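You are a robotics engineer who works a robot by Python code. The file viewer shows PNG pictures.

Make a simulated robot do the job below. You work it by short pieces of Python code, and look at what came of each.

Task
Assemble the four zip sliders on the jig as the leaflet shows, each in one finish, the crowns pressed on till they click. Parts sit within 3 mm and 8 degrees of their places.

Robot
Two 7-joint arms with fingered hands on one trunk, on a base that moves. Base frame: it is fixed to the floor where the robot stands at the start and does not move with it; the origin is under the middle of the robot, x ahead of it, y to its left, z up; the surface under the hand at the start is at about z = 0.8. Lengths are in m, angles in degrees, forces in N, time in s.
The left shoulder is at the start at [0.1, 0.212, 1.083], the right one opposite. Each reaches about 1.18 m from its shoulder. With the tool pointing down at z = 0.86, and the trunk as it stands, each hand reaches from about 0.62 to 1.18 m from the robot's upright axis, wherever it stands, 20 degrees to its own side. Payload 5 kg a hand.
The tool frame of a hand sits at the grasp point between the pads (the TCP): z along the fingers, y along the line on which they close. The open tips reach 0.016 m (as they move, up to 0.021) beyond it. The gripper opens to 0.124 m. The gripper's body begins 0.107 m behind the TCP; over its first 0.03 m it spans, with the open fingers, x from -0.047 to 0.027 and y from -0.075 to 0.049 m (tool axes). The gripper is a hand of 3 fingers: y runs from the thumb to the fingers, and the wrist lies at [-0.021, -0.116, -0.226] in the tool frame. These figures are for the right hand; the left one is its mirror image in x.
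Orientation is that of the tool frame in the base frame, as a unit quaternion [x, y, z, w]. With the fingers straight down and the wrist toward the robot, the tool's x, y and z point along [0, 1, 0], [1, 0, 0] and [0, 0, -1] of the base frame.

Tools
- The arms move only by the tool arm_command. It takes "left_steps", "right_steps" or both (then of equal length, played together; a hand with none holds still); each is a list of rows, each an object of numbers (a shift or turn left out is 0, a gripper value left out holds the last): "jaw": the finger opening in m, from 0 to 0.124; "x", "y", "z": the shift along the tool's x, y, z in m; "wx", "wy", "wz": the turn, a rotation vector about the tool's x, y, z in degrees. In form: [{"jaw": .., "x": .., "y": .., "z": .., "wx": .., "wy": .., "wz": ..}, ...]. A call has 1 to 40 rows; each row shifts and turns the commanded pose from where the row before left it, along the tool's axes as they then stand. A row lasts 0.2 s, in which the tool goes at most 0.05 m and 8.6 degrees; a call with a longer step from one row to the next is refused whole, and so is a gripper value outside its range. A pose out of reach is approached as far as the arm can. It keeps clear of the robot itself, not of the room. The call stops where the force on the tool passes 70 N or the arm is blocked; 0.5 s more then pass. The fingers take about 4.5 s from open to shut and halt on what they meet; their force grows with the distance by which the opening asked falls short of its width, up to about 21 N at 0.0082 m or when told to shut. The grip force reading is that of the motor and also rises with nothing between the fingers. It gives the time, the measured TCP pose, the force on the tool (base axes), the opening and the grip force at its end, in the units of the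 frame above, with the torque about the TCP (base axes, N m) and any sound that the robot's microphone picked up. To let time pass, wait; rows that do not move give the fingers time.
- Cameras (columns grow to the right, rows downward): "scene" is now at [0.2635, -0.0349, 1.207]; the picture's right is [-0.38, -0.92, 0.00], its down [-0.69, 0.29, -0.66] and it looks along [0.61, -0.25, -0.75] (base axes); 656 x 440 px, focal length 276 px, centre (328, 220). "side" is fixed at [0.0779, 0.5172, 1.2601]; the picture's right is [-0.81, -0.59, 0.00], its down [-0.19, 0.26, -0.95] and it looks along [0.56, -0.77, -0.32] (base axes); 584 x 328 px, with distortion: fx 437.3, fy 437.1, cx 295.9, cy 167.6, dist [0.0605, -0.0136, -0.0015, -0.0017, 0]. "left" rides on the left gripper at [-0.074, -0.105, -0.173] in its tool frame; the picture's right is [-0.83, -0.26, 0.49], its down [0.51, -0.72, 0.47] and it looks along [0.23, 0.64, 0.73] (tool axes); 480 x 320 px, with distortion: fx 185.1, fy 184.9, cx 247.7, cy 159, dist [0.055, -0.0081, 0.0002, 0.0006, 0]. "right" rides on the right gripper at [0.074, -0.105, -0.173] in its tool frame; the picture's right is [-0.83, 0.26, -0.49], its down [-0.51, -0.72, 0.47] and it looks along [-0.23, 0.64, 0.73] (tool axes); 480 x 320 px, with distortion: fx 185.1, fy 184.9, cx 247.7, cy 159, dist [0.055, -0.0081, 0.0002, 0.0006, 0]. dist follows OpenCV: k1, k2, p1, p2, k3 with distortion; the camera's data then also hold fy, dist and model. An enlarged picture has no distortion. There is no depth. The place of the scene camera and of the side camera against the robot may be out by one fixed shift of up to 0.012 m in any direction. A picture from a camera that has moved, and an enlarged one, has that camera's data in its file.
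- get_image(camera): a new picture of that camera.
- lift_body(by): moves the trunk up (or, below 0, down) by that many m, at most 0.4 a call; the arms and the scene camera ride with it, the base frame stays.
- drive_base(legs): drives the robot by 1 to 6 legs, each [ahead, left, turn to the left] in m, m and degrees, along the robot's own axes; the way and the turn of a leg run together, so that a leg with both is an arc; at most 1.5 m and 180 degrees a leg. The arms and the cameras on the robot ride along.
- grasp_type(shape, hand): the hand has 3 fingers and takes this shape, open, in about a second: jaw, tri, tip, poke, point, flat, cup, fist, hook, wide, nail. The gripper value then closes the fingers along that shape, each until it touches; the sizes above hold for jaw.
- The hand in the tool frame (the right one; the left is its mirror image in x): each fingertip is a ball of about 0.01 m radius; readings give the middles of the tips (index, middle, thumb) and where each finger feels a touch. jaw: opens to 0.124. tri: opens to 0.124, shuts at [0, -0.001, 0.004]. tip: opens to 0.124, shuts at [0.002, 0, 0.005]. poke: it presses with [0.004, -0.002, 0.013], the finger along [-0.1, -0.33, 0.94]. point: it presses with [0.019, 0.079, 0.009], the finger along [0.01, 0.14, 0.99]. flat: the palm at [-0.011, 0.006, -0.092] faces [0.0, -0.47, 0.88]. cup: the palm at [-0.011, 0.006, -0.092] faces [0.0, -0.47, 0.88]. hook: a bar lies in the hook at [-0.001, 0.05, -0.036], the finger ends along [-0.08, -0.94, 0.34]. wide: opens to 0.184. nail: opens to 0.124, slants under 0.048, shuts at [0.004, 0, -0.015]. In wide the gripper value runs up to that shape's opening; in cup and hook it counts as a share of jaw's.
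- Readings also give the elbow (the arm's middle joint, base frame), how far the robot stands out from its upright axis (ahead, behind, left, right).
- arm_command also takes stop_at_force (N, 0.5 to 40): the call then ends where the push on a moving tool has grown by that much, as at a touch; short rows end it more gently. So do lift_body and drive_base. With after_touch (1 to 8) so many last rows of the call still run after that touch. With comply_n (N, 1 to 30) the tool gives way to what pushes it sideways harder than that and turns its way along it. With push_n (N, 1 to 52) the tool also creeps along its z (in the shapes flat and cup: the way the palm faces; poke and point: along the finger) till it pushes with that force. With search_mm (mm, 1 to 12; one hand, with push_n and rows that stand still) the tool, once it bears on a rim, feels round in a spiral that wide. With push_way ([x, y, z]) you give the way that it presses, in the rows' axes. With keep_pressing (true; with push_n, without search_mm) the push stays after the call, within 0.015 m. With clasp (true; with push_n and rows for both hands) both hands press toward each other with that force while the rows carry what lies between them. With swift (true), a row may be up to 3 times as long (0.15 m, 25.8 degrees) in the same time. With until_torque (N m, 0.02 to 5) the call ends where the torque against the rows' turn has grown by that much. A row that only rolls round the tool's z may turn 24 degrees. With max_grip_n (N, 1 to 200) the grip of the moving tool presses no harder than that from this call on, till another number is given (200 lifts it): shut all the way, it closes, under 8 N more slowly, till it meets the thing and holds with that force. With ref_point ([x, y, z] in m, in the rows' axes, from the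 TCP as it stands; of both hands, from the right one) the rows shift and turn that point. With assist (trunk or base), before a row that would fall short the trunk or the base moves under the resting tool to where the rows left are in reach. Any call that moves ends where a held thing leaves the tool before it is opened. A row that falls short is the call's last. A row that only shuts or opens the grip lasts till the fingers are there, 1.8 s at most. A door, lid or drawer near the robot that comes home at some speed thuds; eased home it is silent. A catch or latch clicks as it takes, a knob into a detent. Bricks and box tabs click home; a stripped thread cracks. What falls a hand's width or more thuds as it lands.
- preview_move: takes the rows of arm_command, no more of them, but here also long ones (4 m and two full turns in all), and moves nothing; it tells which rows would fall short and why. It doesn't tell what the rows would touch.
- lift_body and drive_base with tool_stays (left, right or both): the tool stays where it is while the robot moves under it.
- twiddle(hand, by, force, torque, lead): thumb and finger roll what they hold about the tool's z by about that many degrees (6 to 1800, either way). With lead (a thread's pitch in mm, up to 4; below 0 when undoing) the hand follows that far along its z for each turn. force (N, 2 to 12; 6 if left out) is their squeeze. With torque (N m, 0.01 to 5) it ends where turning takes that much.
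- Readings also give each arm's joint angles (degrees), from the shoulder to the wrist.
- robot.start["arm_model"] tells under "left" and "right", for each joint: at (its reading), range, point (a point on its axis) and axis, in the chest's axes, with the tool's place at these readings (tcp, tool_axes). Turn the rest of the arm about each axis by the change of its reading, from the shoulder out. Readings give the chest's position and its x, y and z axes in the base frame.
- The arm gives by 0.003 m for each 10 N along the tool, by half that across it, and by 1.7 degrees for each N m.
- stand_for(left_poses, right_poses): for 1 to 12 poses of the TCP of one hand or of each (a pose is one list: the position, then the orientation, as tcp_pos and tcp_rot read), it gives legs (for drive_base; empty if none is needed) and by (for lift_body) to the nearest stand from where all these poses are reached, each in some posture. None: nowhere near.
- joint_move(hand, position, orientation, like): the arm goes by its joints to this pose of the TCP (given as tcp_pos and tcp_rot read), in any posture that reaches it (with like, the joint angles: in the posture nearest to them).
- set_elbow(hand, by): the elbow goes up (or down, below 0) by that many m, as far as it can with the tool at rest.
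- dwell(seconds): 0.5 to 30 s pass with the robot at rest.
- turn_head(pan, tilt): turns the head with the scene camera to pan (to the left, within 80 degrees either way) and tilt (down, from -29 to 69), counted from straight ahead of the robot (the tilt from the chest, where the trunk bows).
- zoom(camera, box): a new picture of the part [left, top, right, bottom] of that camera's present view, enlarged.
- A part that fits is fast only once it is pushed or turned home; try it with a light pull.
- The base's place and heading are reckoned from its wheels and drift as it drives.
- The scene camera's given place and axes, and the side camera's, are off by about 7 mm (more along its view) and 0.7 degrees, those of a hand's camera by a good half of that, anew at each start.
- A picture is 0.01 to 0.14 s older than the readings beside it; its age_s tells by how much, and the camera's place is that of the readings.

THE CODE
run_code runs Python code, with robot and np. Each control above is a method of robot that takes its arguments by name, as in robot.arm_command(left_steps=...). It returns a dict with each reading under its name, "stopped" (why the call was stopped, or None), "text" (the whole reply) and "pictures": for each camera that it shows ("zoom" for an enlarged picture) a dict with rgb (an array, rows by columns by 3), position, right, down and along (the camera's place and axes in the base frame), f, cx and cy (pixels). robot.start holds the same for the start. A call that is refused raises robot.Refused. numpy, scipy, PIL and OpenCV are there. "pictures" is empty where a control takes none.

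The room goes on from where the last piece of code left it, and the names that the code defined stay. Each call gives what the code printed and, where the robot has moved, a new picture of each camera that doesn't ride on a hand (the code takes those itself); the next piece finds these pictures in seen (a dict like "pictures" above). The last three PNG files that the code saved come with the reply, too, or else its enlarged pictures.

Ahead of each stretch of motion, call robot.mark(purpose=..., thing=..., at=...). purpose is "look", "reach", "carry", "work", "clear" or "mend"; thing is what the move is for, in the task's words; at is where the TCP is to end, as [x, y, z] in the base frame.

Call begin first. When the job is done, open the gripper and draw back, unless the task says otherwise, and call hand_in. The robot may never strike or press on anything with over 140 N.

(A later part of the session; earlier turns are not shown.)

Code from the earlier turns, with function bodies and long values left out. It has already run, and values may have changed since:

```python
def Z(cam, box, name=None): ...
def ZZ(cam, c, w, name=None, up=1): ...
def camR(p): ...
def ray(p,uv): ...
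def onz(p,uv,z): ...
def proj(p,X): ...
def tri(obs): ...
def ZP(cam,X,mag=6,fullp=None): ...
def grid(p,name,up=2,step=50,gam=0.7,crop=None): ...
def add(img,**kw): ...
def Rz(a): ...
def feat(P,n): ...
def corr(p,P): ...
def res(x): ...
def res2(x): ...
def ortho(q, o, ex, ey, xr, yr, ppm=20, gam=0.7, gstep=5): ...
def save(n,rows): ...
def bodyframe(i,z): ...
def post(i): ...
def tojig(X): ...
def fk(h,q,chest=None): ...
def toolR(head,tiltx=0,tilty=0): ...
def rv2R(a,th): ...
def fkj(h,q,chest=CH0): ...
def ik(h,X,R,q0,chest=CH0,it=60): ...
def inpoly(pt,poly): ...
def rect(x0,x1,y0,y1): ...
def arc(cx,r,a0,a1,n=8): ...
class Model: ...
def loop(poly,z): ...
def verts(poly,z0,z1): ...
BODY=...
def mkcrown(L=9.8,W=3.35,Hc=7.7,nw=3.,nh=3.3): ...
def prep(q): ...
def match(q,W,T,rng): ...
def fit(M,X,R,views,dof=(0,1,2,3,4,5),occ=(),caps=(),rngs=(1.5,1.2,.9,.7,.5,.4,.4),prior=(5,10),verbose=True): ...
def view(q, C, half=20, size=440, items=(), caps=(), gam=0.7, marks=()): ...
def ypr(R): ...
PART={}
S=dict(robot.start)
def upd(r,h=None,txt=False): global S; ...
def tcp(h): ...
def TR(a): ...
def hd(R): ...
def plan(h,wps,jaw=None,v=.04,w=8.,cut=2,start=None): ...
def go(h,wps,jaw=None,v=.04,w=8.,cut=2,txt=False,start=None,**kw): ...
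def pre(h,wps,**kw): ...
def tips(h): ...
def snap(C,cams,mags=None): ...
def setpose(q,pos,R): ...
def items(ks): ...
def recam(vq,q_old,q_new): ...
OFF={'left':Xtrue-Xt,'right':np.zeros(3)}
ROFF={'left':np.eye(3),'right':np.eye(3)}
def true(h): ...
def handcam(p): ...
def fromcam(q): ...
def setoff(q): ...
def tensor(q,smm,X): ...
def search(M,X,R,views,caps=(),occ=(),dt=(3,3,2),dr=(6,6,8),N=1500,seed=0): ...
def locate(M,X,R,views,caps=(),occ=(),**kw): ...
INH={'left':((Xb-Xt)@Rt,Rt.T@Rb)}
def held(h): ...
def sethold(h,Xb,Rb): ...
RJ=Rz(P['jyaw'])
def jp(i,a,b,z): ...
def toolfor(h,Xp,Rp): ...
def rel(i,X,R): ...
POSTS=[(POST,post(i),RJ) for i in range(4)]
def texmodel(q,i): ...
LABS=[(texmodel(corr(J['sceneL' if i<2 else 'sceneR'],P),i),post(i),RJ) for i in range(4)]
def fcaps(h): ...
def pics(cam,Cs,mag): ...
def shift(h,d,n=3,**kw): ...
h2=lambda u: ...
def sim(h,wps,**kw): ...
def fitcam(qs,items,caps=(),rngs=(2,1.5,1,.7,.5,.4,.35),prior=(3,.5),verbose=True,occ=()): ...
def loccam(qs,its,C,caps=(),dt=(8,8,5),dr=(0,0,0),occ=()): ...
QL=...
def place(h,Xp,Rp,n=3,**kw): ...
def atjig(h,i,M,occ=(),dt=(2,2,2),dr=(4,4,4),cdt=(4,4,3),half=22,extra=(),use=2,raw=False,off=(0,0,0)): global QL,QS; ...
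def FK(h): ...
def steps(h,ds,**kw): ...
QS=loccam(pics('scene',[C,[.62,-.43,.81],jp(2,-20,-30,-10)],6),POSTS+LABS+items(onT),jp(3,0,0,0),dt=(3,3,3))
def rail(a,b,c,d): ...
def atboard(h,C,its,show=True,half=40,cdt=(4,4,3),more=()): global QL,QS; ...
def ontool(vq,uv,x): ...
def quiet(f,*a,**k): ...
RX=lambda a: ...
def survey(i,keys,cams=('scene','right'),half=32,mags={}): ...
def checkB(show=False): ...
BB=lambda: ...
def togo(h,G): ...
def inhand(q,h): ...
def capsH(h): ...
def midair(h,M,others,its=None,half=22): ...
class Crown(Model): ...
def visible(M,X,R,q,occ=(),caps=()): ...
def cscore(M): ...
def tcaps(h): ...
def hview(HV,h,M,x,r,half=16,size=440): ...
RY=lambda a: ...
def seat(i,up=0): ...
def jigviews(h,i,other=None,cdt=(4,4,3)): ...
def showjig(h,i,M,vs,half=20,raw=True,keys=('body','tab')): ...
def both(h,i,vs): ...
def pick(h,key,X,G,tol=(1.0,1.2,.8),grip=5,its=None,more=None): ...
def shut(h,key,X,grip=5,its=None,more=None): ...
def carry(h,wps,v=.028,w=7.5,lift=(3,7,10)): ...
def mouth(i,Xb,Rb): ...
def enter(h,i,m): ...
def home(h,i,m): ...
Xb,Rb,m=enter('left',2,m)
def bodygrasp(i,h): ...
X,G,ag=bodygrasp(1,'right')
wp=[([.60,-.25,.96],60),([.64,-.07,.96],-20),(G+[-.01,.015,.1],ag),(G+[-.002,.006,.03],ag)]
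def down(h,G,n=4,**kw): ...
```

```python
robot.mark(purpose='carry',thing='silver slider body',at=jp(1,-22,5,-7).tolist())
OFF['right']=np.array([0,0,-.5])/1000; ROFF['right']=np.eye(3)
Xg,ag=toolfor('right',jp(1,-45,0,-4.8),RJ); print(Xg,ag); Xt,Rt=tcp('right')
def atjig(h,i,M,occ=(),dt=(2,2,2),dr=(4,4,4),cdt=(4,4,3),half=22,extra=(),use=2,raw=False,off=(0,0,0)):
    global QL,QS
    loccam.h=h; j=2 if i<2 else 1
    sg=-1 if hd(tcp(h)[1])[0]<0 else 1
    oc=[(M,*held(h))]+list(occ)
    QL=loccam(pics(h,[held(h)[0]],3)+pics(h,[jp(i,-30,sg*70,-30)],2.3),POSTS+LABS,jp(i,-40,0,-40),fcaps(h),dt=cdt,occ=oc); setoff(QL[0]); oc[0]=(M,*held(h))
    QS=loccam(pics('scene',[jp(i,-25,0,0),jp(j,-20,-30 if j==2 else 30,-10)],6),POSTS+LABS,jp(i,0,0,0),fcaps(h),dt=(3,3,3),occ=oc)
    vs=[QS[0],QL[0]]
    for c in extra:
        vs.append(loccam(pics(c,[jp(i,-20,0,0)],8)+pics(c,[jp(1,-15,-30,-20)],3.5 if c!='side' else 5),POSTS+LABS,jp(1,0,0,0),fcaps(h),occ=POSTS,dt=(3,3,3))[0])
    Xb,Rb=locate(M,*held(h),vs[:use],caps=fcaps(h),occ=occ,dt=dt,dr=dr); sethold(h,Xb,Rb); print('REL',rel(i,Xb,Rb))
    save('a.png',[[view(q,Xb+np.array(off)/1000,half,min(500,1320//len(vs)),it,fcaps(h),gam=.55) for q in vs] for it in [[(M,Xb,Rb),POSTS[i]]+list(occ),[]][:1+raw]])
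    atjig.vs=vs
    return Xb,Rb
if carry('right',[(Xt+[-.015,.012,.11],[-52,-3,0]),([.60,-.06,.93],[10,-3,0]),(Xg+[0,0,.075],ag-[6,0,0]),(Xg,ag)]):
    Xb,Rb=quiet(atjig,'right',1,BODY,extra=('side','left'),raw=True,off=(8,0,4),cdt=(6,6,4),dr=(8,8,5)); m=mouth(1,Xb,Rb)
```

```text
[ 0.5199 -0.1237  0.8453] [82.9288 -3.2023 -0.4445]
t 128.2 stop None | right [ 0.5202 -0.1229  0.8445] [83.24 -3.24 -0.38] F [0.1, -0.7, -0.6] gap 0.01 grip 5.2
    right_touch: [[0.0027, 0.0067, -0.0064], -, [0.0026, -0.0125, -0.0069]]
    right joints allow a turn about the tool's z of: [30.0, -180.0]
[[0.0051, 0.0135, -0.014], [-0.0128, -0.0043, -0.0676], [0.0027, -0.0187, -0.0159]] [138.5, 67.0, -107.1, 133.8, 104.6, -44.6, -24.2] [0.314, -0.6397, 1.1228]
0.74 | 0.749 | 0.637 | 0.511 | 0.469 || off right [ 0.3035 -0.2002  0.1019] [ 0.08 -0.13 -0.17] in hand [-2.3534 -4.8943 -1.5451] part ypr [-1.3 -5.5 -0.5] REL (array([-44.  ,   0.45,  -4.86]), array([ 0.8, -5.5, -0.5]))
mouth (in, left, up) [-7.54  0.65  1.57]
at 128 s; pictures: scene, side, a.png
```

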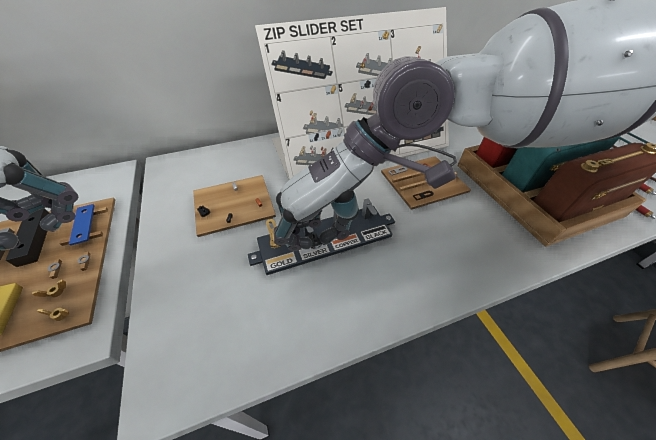

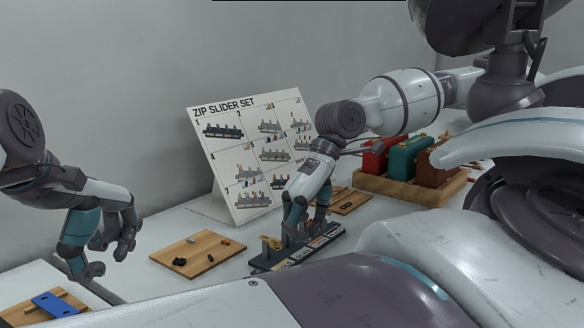

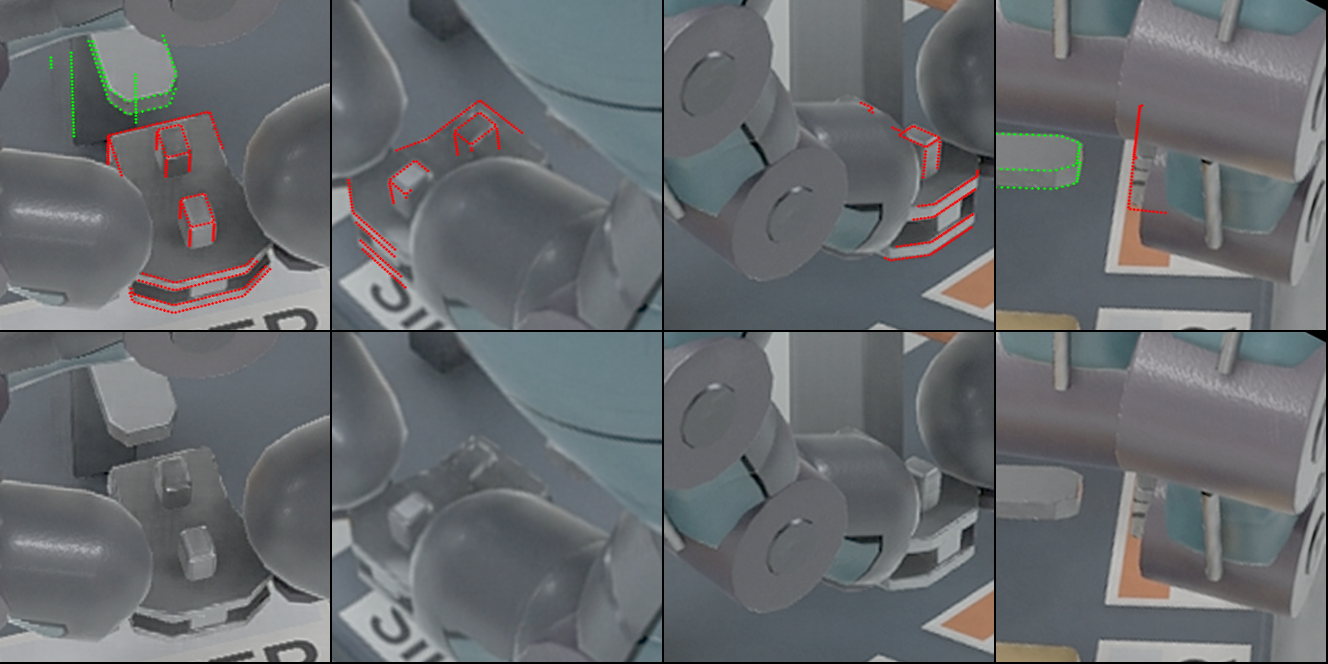

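```python
vs=atjig.vs
def wcaps(h):
    X,R=true(h); return [(X+R@c,k) for c,k in tcaps(h)]+fcaps(h)[8:]+[(X+R@np.array([.006*(1 if h=='right' else -1),S[h+'_fingertips'][0][1]+.037,-.045]),.013)]
for sd in (0,1):
    Xb,Rb=locate(BODY,jp(1,-44.3,.5,-5),RJ,vs,caps=wcaps('right'),dt=(1,1,1),dr=(3,3,3),seed=sd); print(rel(1,Xb,Rb))
ims=[view(q,Xb+[.004,0,.004],20,500,[(BODY,Xb,Rb),POSTS[1]],wcaps('right'),gam=.55) for q in vs]; save('a.png',[ims[:2],ims[2:]])
```

```text
search [ 0.2 -0.   0.2 -0.4 -4.8  0.7] 0.48
fit n [344, 245, 177, 44] med 0.055 moved [ 0.0071 -0.0674  0.0751] [-0.4 -0.4 -0.2]
(array([-44.06,   0.41,  -4.75]), array([ 0.6, -5.3, -0.8]))
search [ 0.2 -0.1  0.2 -0.6 -4.8  0.4] 0.48
fit n [344, 245, 177, 44] med 0.055 moved [ 0.0389 -0.0111  0.0852] [-0.1 -0.7  0.2]
(array([-44.04,   0.4 ,  -4.74]), array([ 0.6, -5.5, -0.8]))
at 128 s; pictures: a.png
```

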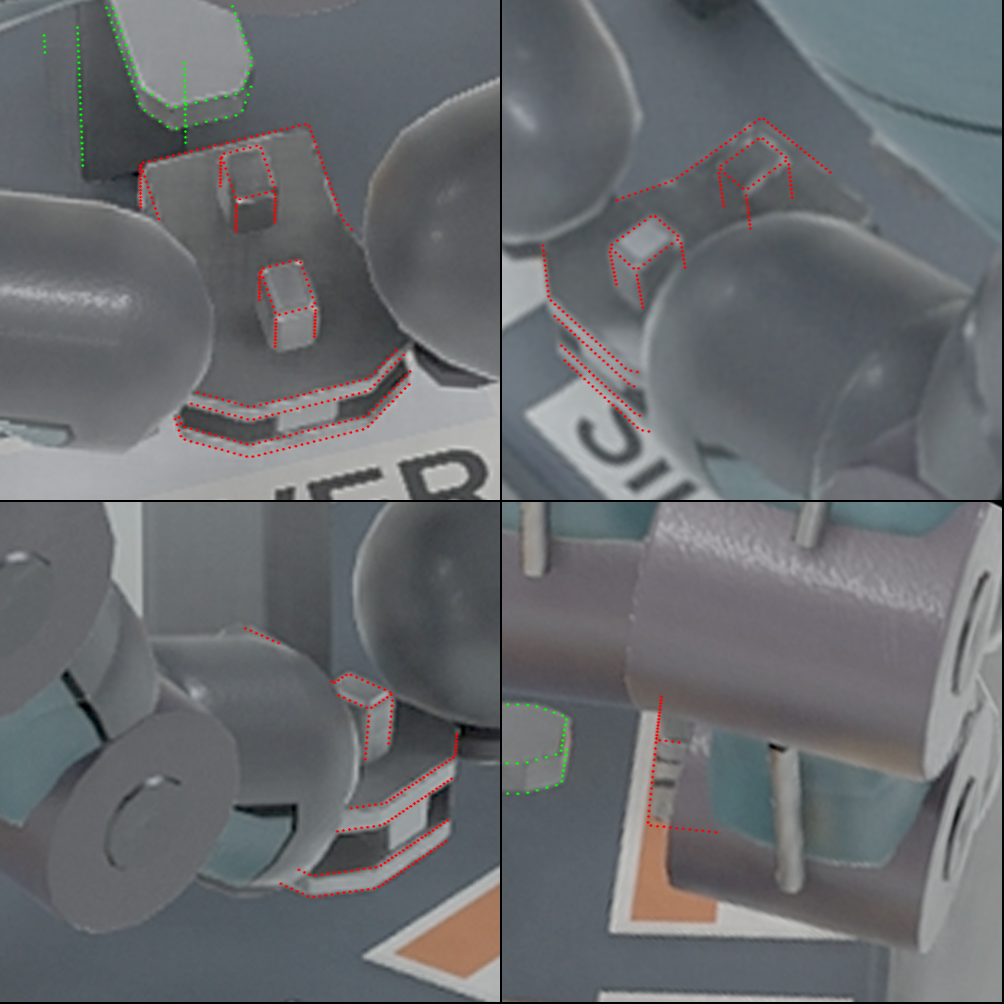

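```python
sethold('right',Xb,Rb)
place('right',jp(1,-39.5,0,-5.3),RJ,n=5)
Xb,Rb=quiet(atjig,'right',1,BODY,extra=('side','left'),use=4,off=(8,0,4)); m=mouth(1,Xb,Rb)
```

```text
in hand [-2.3232 -4.9423 -1.6674] part ypr [-1.5 -5.5 -0.8]
t 129.4 stop None | right [ 0.5246 -0.1223  0.8446] [82.38 -3.46  5.06] F [0.3, 0.2, -0.8] gap 0.01 grip 5.4
    right_touch: [[0.0026, 0.0067, -0.0062], -, [0.0019, -0.012, -0.0071]]
    right joints allow a turn about the tool's z of: [50.0, -180.0]
0.781 | 0.761 | 0.678 | 0.484 | 0.492 || off right [ 0.1919 -0.4911  0.1343] [ 0.13 -0.1  -0.14] in hand [-2.3119 -5.0781 -1.6181] part ypr [-1.5 -1.2  0.1] REL (array([-39.72,   0.7 ,  -4.92]), array([ 0.6, -1.2,  0.1]))
mouth (in, left, up) [-2.91  0.83  0.64]
at 129 s; pictures: scene, side, a.png
```

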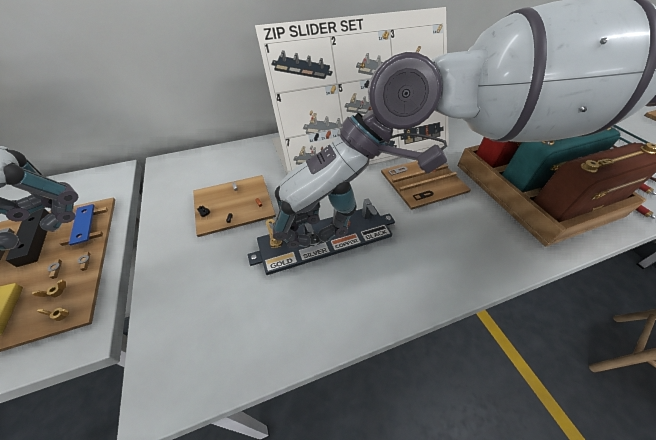

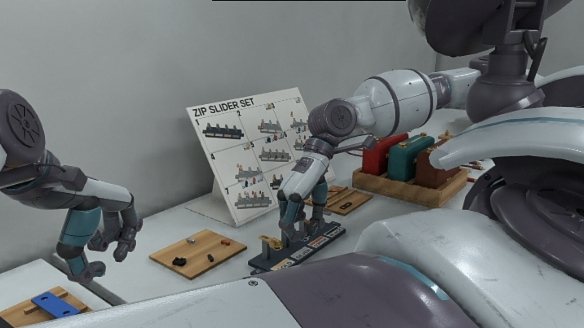

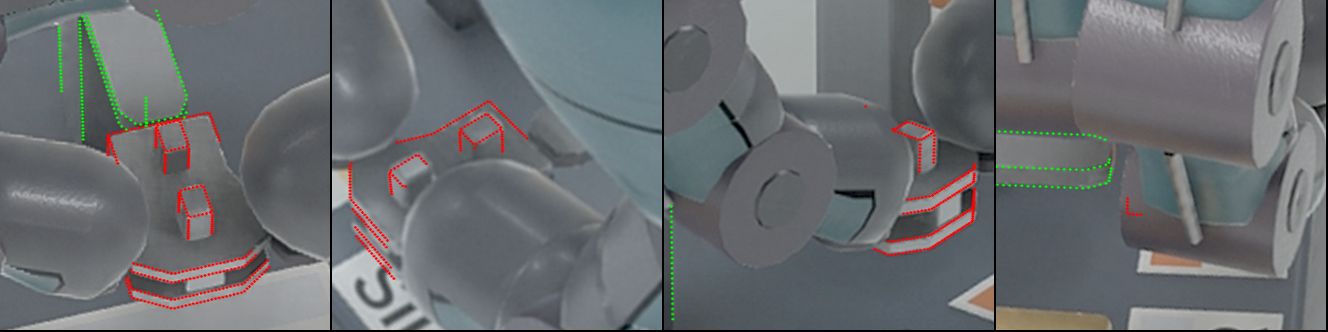

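```python
EX=dict(extra=('side',),use=3)
def look(h,i):
    Xb,Rb=quiet(atjig,h,i,BODY,off=(8,0,4),**EX); return Xb,Rb,mouth(i,Xb,Rb)
def enter(h,i,m):
    p0=INH[h][0].copy(); L=2.4-m[0]
    r=steps(h,[(.3,-m[1]*.6,-m[2]*.7)]+[((L-.3)/3,0,0)]*3,stop_at_force=1.8)
    Xb,Rb,m=look(h,i)
    if r['stopped'] or m[0]<1.2 or np.linalg.norm(INH[h][0]-p0)>.001: print('CHECK'); return Xb,Rb,m
    return home(h,i,m)
def home(h,i,m):
    L=17.2-m[0]; n=int((L-2.6)/2)+1
    steps(h,[(1,-m[1]*.5,-m[2]*.7)]+[((L-2.6)/n,-m[1]*.3/n,0)]*n+[(1,0,0),(.6,0,0)],stop_at_force=2.5)
    return look(h,i)
def insert(h,i,m):
    d=np.array([-1.3,0,0])-m
    steps(h,[d*[.15,.4,.4],d*[.35,.5,.5],d*[.35,.1,.1],d*[.15,0,0]] if d[0]>3 else [d*.5,d*.5])
    Xb,Rb,m=look(h,i)
    if abs(m[2])>.45 and m[0]<-.3:
        steps(h,[(0,-m[1]*.4,-m[2]*.45)]*2); Xb,Rb,m=look(h,i)
    if abs(m[2])>.5 or abs(m[1])>1.3: print('NOT ALIGNED'); return Xb,Rb,m
    return enter(h,i,m)
Xb,Rb,m=insert('right',1,m)
```

```text
t 130.1 stop None | right [ 0.5271 -0.1255  0.8428] [82.38 -3.47  4.95] F [0.5, -0.3, 0.0] gap 0.01 grip 4.8
    right_touch: [[0.0034, 0.0066, -0.0065], -, [0.0022, -0.0121, -0.0075]]
    right joints allow a turn about the tool's z of: [50.0, -180.0]
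fk [ 1.7  0.  -2.1]
0.735 | 0.757 | 0.688 | 0.495 || off right [-0.2731  0.8334  0.1751] [ 0.15 -0.07 -0.1 ] in hand [-2.2079 -5.1016 -1.7434] part ypr [-1.2 -0.2 -0.3] REL (array([-37.71,  -1.12,  -6.54]), array([ 0.9, -0.2, -0.3]))
mouth (in, left, up) [-0.83 -0.91 -1.2 ]
t 130.6 stop None | right [ 0.5274 -0.1228  0.8454] [82.38 -3.47  4.95] F [0.6, -0.3, -0.8] gap 0.01 grip 4.6
    right_touch: [[0.0034, 0.0069, -0.0069], -, [0.0022, -0.0126, -0.0073]]
    right joints allow a turn about the tool's z of: [50.0, -180.0]
fk [-0.   1.1  0.4]
0.752 | 0.77 | 0.686 | 0.503 || off right [-0.2365 -0.8337 -1.2695] [ 0.12 -0.02 -0.11] in hand [-2.6211 -5.0207 -1.1805] part ypr [-1.6 -1.6  0.3] REL (array([-37.04,   0.01,  -5.98]), array([ 0.5, -1.6,  0.3]))
mouth (in, left, up) [-0.26  0.1  -0.34]
t 131.8 stop None | right [ 0.5304 -0.1234  0.8451] [82.38 -3.47  4.95] F [0.9, -0.3, -0.3] gap 0.01 grip 5.1
    right_touch: [[0.0027, 0.0071, -0.0063], -, [0.0023, -0.0116, -0.0071]]
    right joints allow a turn about the tool's z of: [50.0, -180.0]
fk [ 3.3 -0.2  1.5]
0.74 | 0.781 | 0.697 | 0.509 || off right [-0.6786 -0.3219 -0.1102] [ 0.12 -0.16 -0.11] in hand [-2.4465 -4.9691 -1.5489] part ypr [-1.9 -0.4 -0.9] REL (array([-34.62,   0.06,  -4.73]), array([ 0.3, -0.4, -0.9]))
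mouth (in, left, up) [2.25 0.18 0.65]
t 134.6 stop stopped in row 10 (right hand): the force on the tool changed by as much as was asked; the commanded pose now lies on the row's line, as far along as the tool got | right [ 0.545  -0.124   0.8445] [82.38 -3.47  4.95] F [0.4, -0.4, 0.0] gap 0.0099 grip 5.1
    right_touch: [[0.0036, 0.0065, -0.0059], -, [0.0018, -0.0124, -0.0074]]
    right joints allow a turn about the tool's z of: [70.0, -170.0]
    stopped in row 10 (right hand): the force on the tool changed by as much as was asked; the commanded pose now lies on the row's line, as far along as the tool got
fk [14.4 -1.3 -1.2]
0.777 | 0.758 | 0.647 | 0.487 || off right [-0.584  -0.5547 -0.4011] [ 0.05  0.13 -0.16] in hand [-2.1055 -5.0271 -1.8583] part ypr [-1.8 -1.6 -1.1] REL (array([-20.22,  -0.27,  -5.29]), array([ 0.4, -1.6, -1.1]))
mouth (in, left, up) [16.56 -0.12  0.34]
at 135 s; pictures: scene, side, a.png
```

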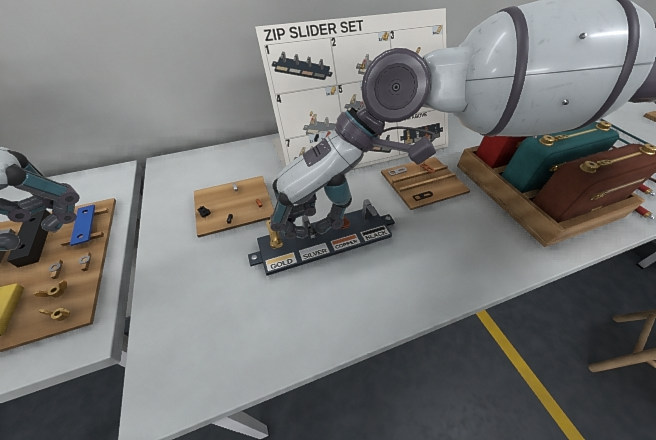

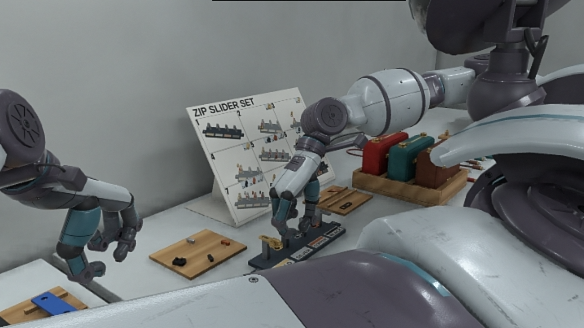

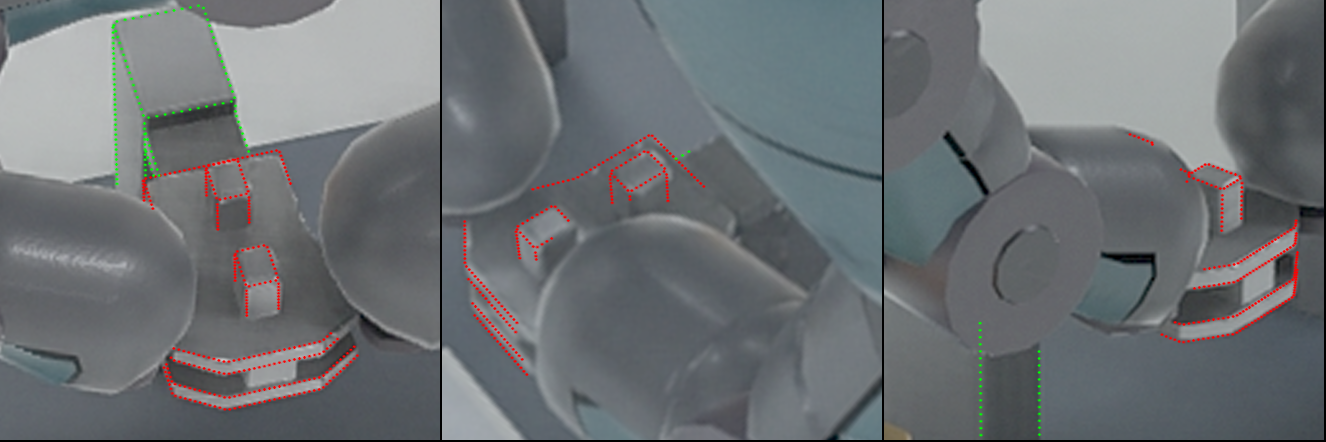

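```python
PART['body',1]=(Xb,Rb)
robot.mark(purpose='clear',thing='silver slider body',at=(tcp('right')[0]+[0,0,.05]).tolist())
upd(robot.arm_command(right_steps=[{'jaw':.021}]),'right')
def travel(h,wps,jaw,v=.032,skip=4,w=8):
    rows=plan(h,wps,v=v,w=w)
    for r in rows[skip:]: r['jaw']=jaw
    pv=robot.preview_move(**{h+'_steps':rows})['text']
    if not pv.startswith('every row'): print(pv); return False
    r=upd(robot.arm_command(**{h+'_steps':rows}),h); print(S[h+'_joint angles'],S[h+'_elbow'],S[h+'_fingertips']); return r['stopped'] is None
if 'right_touch' not in S['text']:
    X,G,ag=bodygrasp(3,'right'); print(G,ag); Xt,Rt=tcp('right'); OFF['right']=np.zeros(3)
    robot.mark(purpose='reach',thing='black slider body',at=G.tolist())
    if travel('right',[(Xt+[0,0,.08],hd(Rt)),(G+[0,-.003,.1],ag),(G+[0,0,.018],ag)],.027):
        quiet(atboard,'right',X,BB(),cdt=(8,8,4),more=[[.71,-.0,.81]],half=60); togo('right',G)
```

```text
t 136.2 stop None | right [ 0.5451 -0.124   0.8444] [82.38 -3.47  4.95] F [-0.1, -0.9, 0.2] gap 0.0213 grip 0.1
    left_mean force: [-0.1, 0.02, 0.07]
    right_mean force: [-0.12, -0.02, 0.13]
    right joints allow a turn about the tool's z of: [70.0, -170.0]
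[0.6986 0.0428 0.8059] [np.float64(109.89999999999998), -3, 0]
t 139.3 stop None | right [0.6985 0.0419 0.8217] [109.7   -3.15   0.04] F [-0.2, -0.5, -0.1] gap 0.0267 grip 0.0
    right joints allow a turn about the tool's z of: [50.0, -130.0]
[127.0, 32.7, -96.8, 94.1, 124.4, -59.4, -59.7] [0.5202, -0.441, 1.0886] [[0.0055, 0.024, -0.0151], [-0.0117, -0.004, -0.0572], [0.0034, -0.0236, -0.016]]
0.461 | 0.692 || off right [-1.4137 -0.5848  0.9377] [ 0.45 -0.12  0.05] TRUE [0.6971 0.0413 0.8226] [109.8  -3.5  -0.2]
to go (level tool axes) [-1.97  0.9  16.74]
at 139 s; pictures: scene, side, a.png
```

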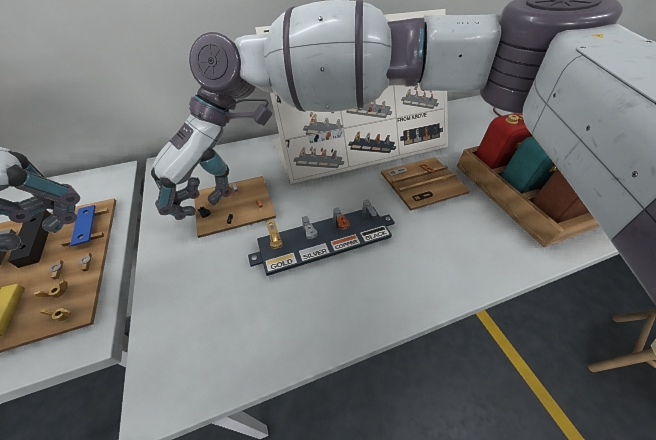

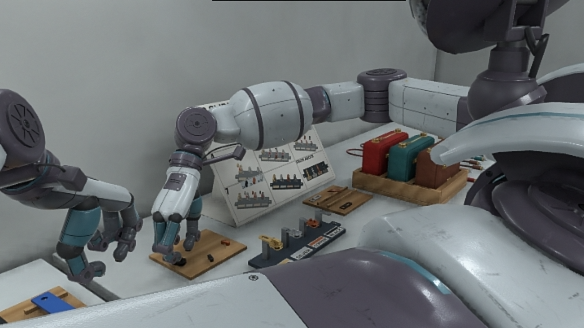

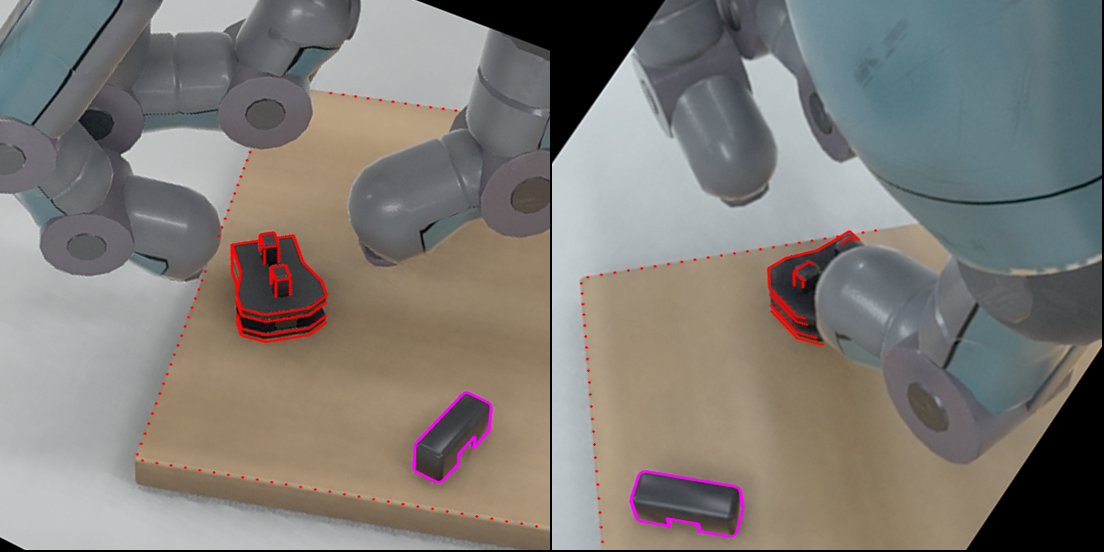

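```python
G[2]=.8055
pick('right',('body',3),X,G,more=[[.71,0,.81]])
```

```text
search [ 0.1  0.   0.   0.   0.  -0.3] 0.515
t 140.7 stop None | right [0.7004 0.0432 0.8049] [109.7   -3.15   0.04] F [0.5, -0.2, -0.1] gap 0.0267 grip 0.0
    right joints allow a turn about the tool's z of: [40.0, -130.0]
0.521 | 0.651 || off right [-1.948   0.2912  0.4646] [ 0.65 -0.16  0.  ] TRUE [0.6985 0.0435 0.8054] [109.7  -3.7  -0.3]
to go (level tool axes) [ 0.05 -0.69 -0.14]
t 142.6 stop None | right [0.701  0.043  0.8056] [109.7   -3.15   0.04] F [-0.4, 0.9, 2.9] gap 0.0118 grip 5.0
    left_mean force: [-0.02, 0.11, -0.05]
    right_mean force: [0.13, 0.2, 1.01]
    right_touch: [[0.0034, 0.0078, -0.0065], -, [0.0016, -0.0105, -0.0086]]
    right joints allow a turn about the tool's z of: [40.0, -130.0]
[[0.0049, 0.0148, -0.0137], [-0.0123, -0.0033, -0.0686], [0.0029, -0.0196, -0.0169]]
0.58 | 0.693 || off right [-2.6683  0.7036  0.2103] [ 0.45 -0.11 -0.06] TRUE [0.6983 0.0437 0.8058] [109.7  -3.5  -0.2]
search [-0.  -0.7  0.   0.   0.   0.2] 0.461
in hand [-1.8109 -4.5972 -2.522 ] part ypr [24.1  0.   0. ]
at 143 s; pictures: scene, side, a.png
```

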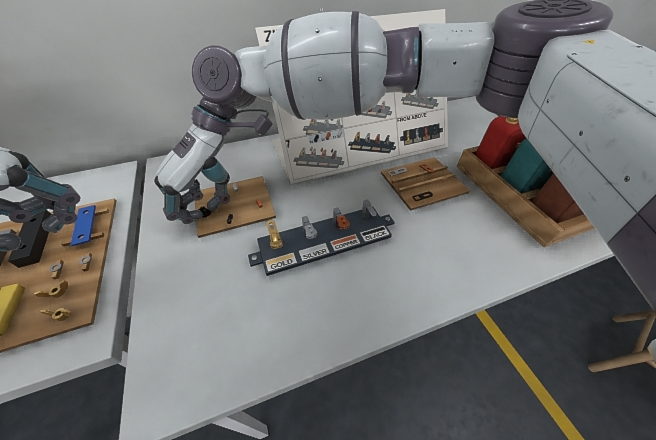

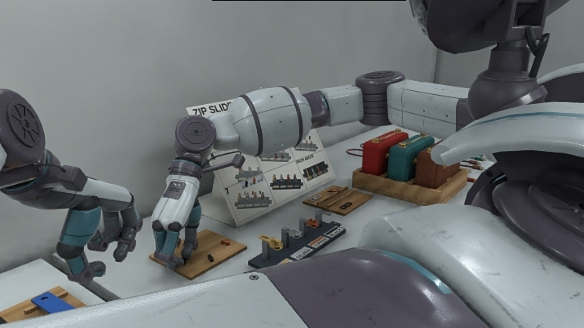

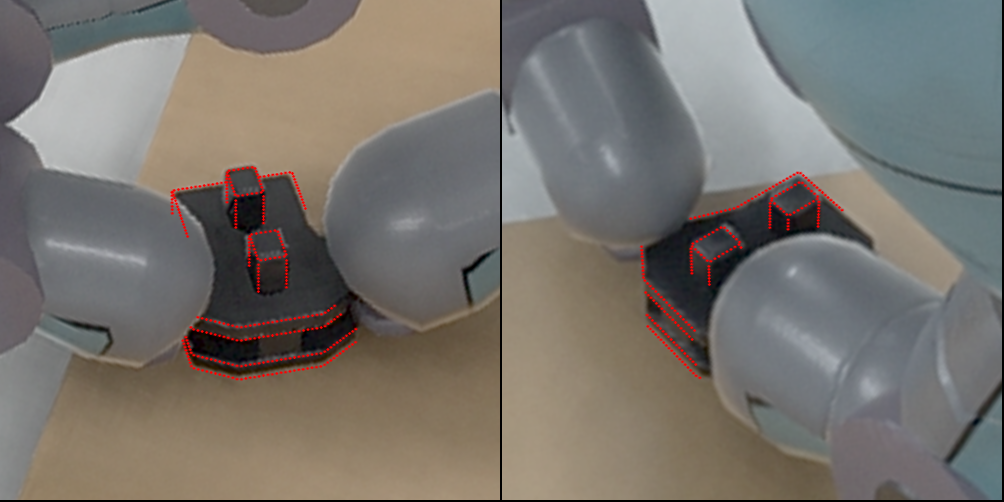

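```python
robot.mark(purpose='carry',thing='black slider body',at=jp(3,-22,5,-7).tolist())
OFF['right']=np.array([0,0,-.3])/1000; ROFF['right']=np.eye(3)
Xg,ag=toolfor('right',jp(3,-44.5,0,-4.8),RJ); print(Xg,ag); Xt,Rt=tcp('right')
if carry('right',[(Xt+[-.005,-.005,.11],hd(Rt)),(Xg+[-.003,.005,.08],ag),(Xg,ag)],v=.032):
    Xb,Rb=quiet(atjig,'right',3,BODY,extra=('side','left'),raw=True,off=(8,0,4),cdt=(6,6,4),dr=(8,8,5),use=3); m=mouth(3,Xb,Rb)
```

```text
[ 0.516  -0.2438  0.844 ] [83.3908 -3.5319 -0.2162]
t 147.1 stop None | right [ 0.5166 -0.2436  0.8446] [83.69 -3.33 -0.05] F [-0.3, -0.5, -0.4] gap 0.0108 grip 4.7
    right_touch: [[0.0029, 0.0071, -0.007], -, [0.0016, -0.0123, -0.0055]]
    right joints allow a turn about the tool's z of: [50.0, -170.0]
[[0.0055, 0.014, -0.0146], [-0.0125, -0.0042, -0.0686], [0.0033, -0.0192, -0.0165]] [132.3, 81.6, -100.1, 130.2, 115.3, -54.7, -44.8] [0.2033, -0.6787, 1.0904]
0.627 | 0.688 | 0.603 | 0.494 | 0.506 || off right [-0.9766  0.4704  0.5003] [ 0.12 -0.   -0.09] in hand [-1.4487 -4.7381 -1.3427] part ypr [-4.6 -1.8  9.8] REL (array([-45.23,   0.57,  -4.58]), array([-2.5, -1.8,  9.8]))
mouth (in, left, up) [-8.5  -0.61  1.04]
at 147 s; pictures: scene, side, a.png
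```

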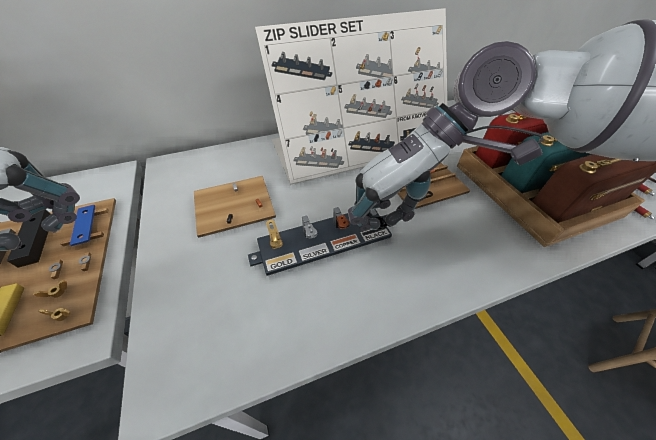

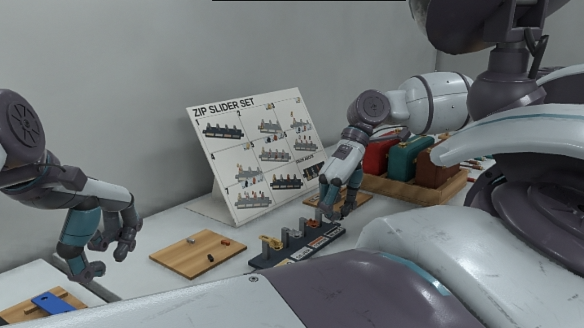

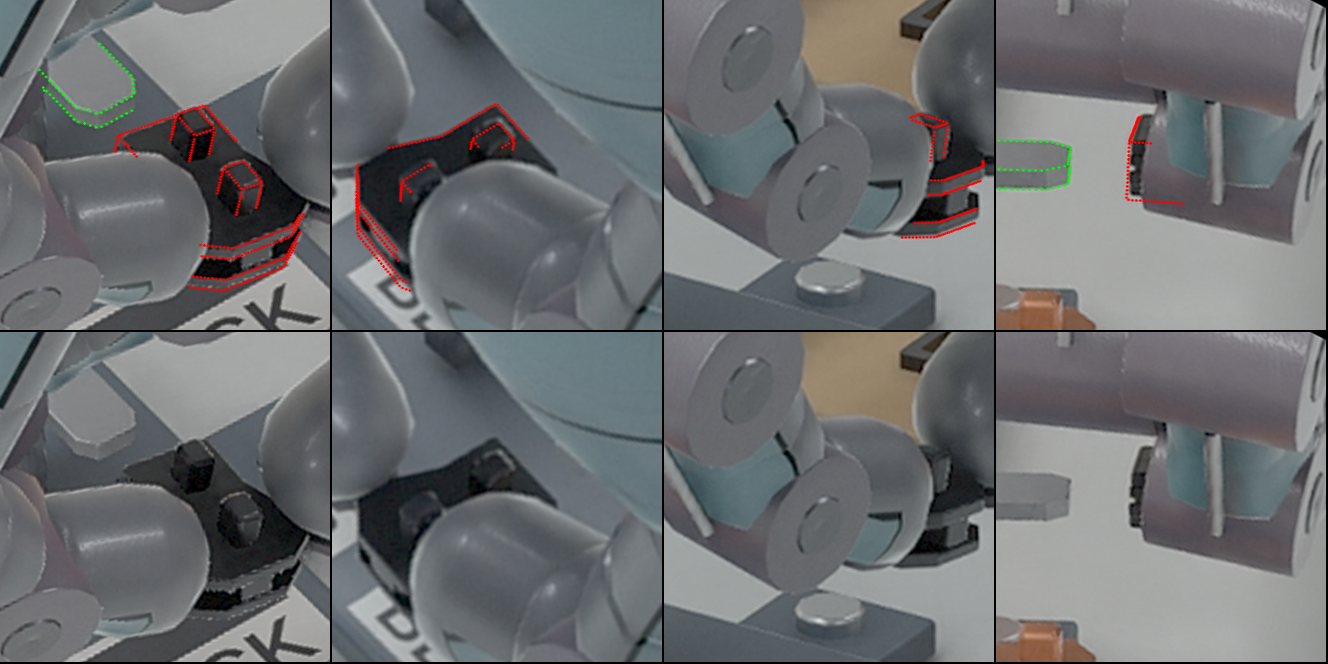

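```python
vs=atjig.vs
for sd in (0,1):
    Xb,Rb=locate(BODY,*held('right'),vs,caps=wcaps('right'),dt=(1.5,1.5,1.5),dr=(8,5,5),seed=sd,N=2500); print(rel(3,Xb,Rb))
ims=[view(q,Xb+[.004,0,.004],20,500,[(BODY,Xb,Rb),POSTS[3]],wcaps('right'),gam=.45) for q in vs]; save('a.png',[ims[:2],ims[2:]])
```

```text
search [-0.  -0.1  0.1 -0.3 -0.7  2.1] 0.486
fit n [333, 277, 168, 77] med 0.052 moved [-0.0656  0.0587 -0.0032] [ 0.3  0.5 -1.2]
(array([-45.32,   0.54,  -4.49]), array([-1.6, -2.2,  9.7]))
search [-0.  -0.   0.1 -0.1 -0.5  1.8] 0.486
fit n [333, 278, 169, 77] med 0.053 moved [-0.0754  0.0175  0.0182] [ 0.1  0.4 -0.8]
(array([-45.34,   0.54,  -4.5 ]), array([-1.5, -2.1,  9.7]))
at 147 s; pictures: a.png
```

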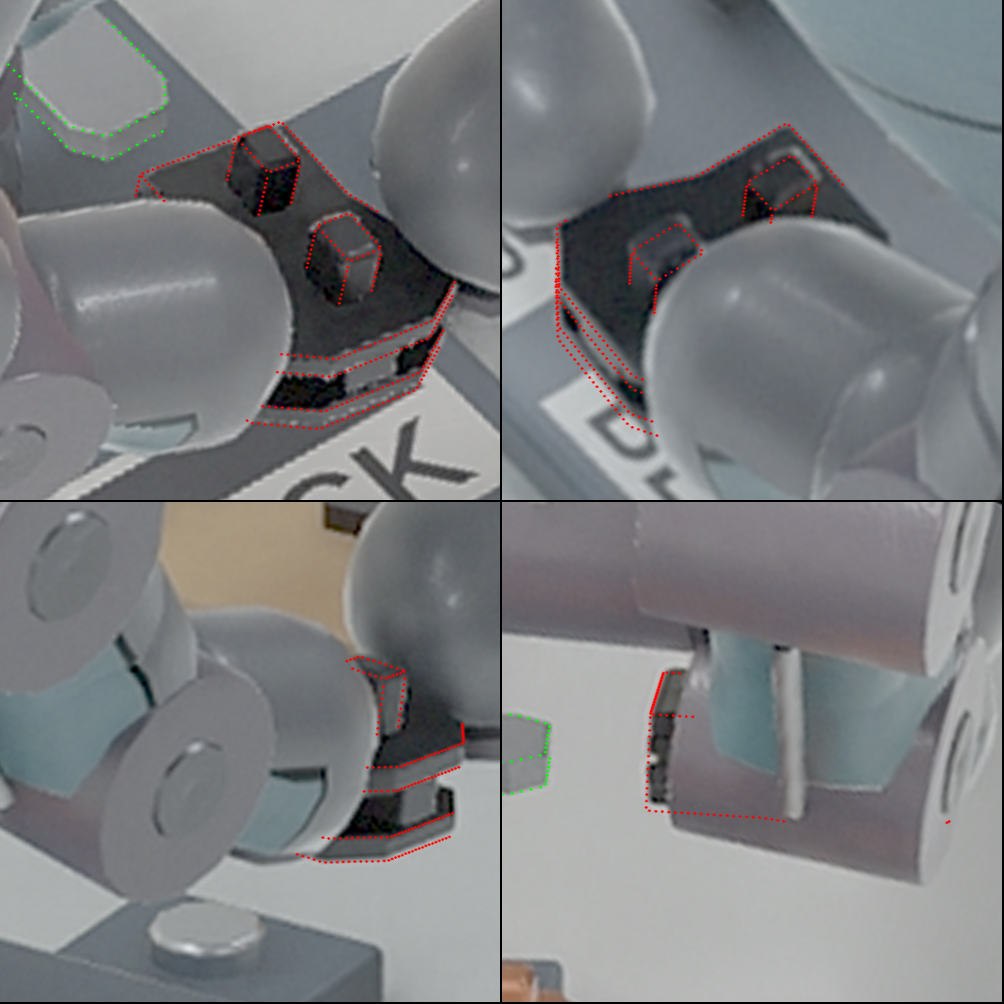

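```python
sethold('right',Xb,Rb); EX=dict(extra=('side','left'),use=4)
place('right',jp(3,-39.5,0.2,-5.4),RJ@RX(1.5),n=5)
Xb,Rb,m=look('right',3)
```

```text
in hand [-1.3468 -4.7775 -1.4334] part ypr [-3.7 -2.1  9.7]
t 148.4 stop None | right [ 0.5204 -0.2445  0.8438] [85.02  5.    1.62] F [0.0, -0.7, 0.5] gap 0.0109 grip 4.8
    right_touch: [[0.0027, 0.007, -0.0073], -, [0.0027, -0.012, -0.006]]
    right joints allow a turn about the tool's z of: [50.0, -170.0]
0.644 | 0.688 | 0.606 | 0.486 | 0.422 || off right [ 0.1197  1.1989 -0.9716] [0.09 0.48 0.07] in hand [-1.3683 -5.3575 -2.1269] part ypr [-1.9 -0.4 -1.2] REL (array([-40.22,   0.27,  -5.38]), array([ 0.3, -0.4, -1.2]))
mouth (in, left, up) [-3.35  0.41 -0.  ]
at 148 s; pictures: scene, side, a.png
```

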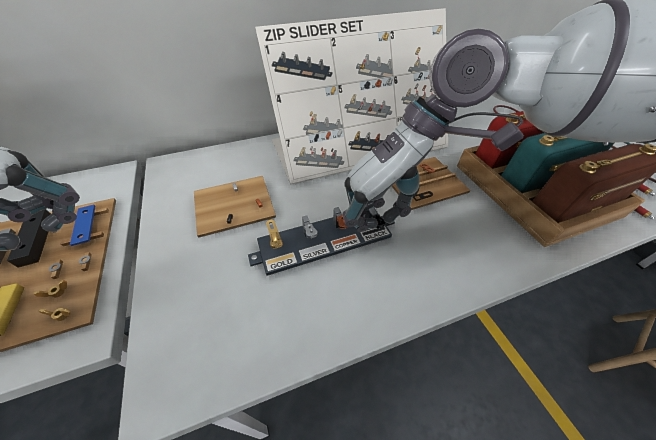

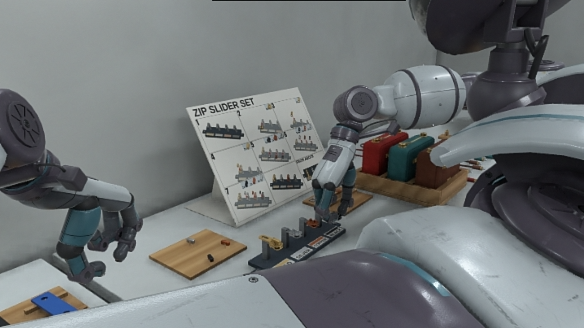

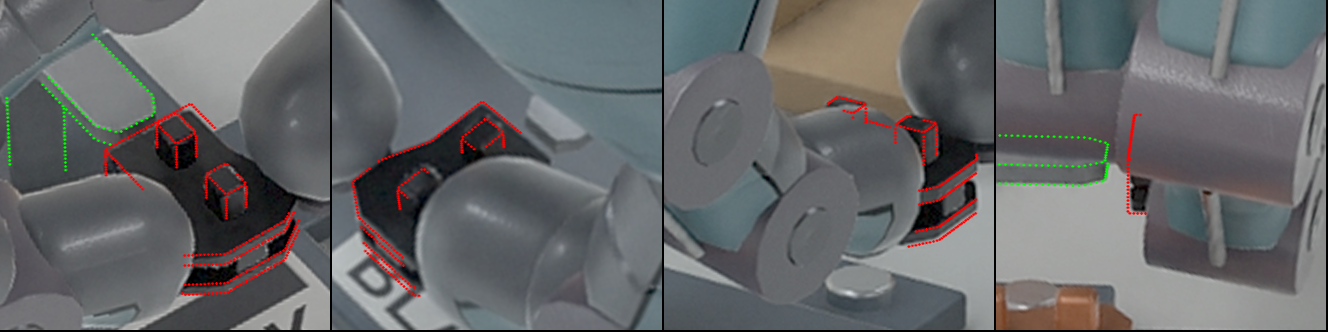

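```python
EX=dict(extra=('side',),use=3)
Xb,Rb,m=insert('right',3,m)
```

```text
t 149.1 stop None | right [ 0.523  -0.2448  0.8439] [85.02  5.    1.62] F [-0.1, 0.6, -0.2] gap 0.0109 grip 4.9
    right_touch: [[0.0039, 0.0076, -0.0068], -, [0.002, -0.0121, -0.0059]]
    right joints allow a turn about the tool's z of: [50.0, -170.0]
fk [ 1.5 -1.6 -0.1]
0.63 | 0.702 | 0.619 | 0.471 || off right [-0.0678 -0.1845 -0.4744] [-0.02  0.56  0.03] in hand [-1.6282 -4.9068 -1.3287] part ypr [-1.6  0.9 -0.2] REL (array([-37.5 ,  -0.95,  -5.62]), array([ 0.5,  0.9, -0.2]))
mouth (in, left, up) [-0.54 -0.83 -0.51]
t 149.9 stop None | right [ 0.5239 -0.2452  0.8446] [85.02  5.    1.62] F [0.1, 0.3, 0.0] gap 0.0109 grip 5.0
    right_touch: [[0.0027, 0.0085, -0.0068], -, [0.0025, -0.0121, -0.0063]]
    right joints allow a turn about the tool's z of: [50.0, -170.0]
fk [0.7 1.5 1.5]
0.641 | 0.692 | 0.606 | 0.507 || off right [-0.5231  1.1148 -0.3994] [-0.    0.8   0.03] in hand [-1.5449 -4.8695 -1.37  ] part ypr [-1.5  1.   1.6] REL (array([-37.16,   0.01,  -4.81]), array([0.7, 1. , 1.6]))
mouth (in, left, up) [-0.2   0.04  0.29]
t 151.0 stop None | right [ 0.5254 -0.2445  0.8439] [84.91  5.01  1.61] F [-0.5, 0.5, 0.4] gap 0.0104 grip 5.4
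    right_touch: [[0.0023, 0.0071, -0.0065], -, [0.0021, -0.0122, -0.0065]]
    right joints allow a turn about the tool's z of: [50.0, -170.0]
fk [ 2.5 -1.4 -1.5]
0.648 | 0.7 | 0.64 | 0.487 || off right [-0.0012 -0.2729 -0.8004] [0.03 0.65 0.17] in hand [-1.7798 -4.8022 -1.223 ] part ypr [ 0.3  0.7 -2.7] REL (array([-34.89,  -0.56,  -6.07]), array([ 2.4,  0.7, -2.7]))
mouth (in, left, up) [ 2.04  0.13 -0.92]
t 153.3 stop None | right [ 0.5393 -0.2455  0.845 ] [84.91  5.01  1.61] F [0.5, 0.8, -1.8] gap 0.0103 grip 4.8
    right_touch: [[0.0031, 0.0067, -0.0063], -, [0.0022, -0.0119, -0.0064]]
    right joints allow a turn about the tool's z of: [60.0, -160.0]
fk [15.   0.8  1.8]
0.657 | 0.699 | 0.614 | 0.467 || off right [ 0.475   0.2983 -0.8759] [-0.05  0.16  0.13] in hand [-1.3868 -4.4203 -0.7934] part ypr [-1.1  2.4 -0.7] REL (array([-20.91,  -0.09,  -5.48]), array([ 1.1,  2.4, -0.7]))
mouth (in, left, up) [16.14  0.18 -0.68]
at 153 s; pictures: scene, side, a.png
```

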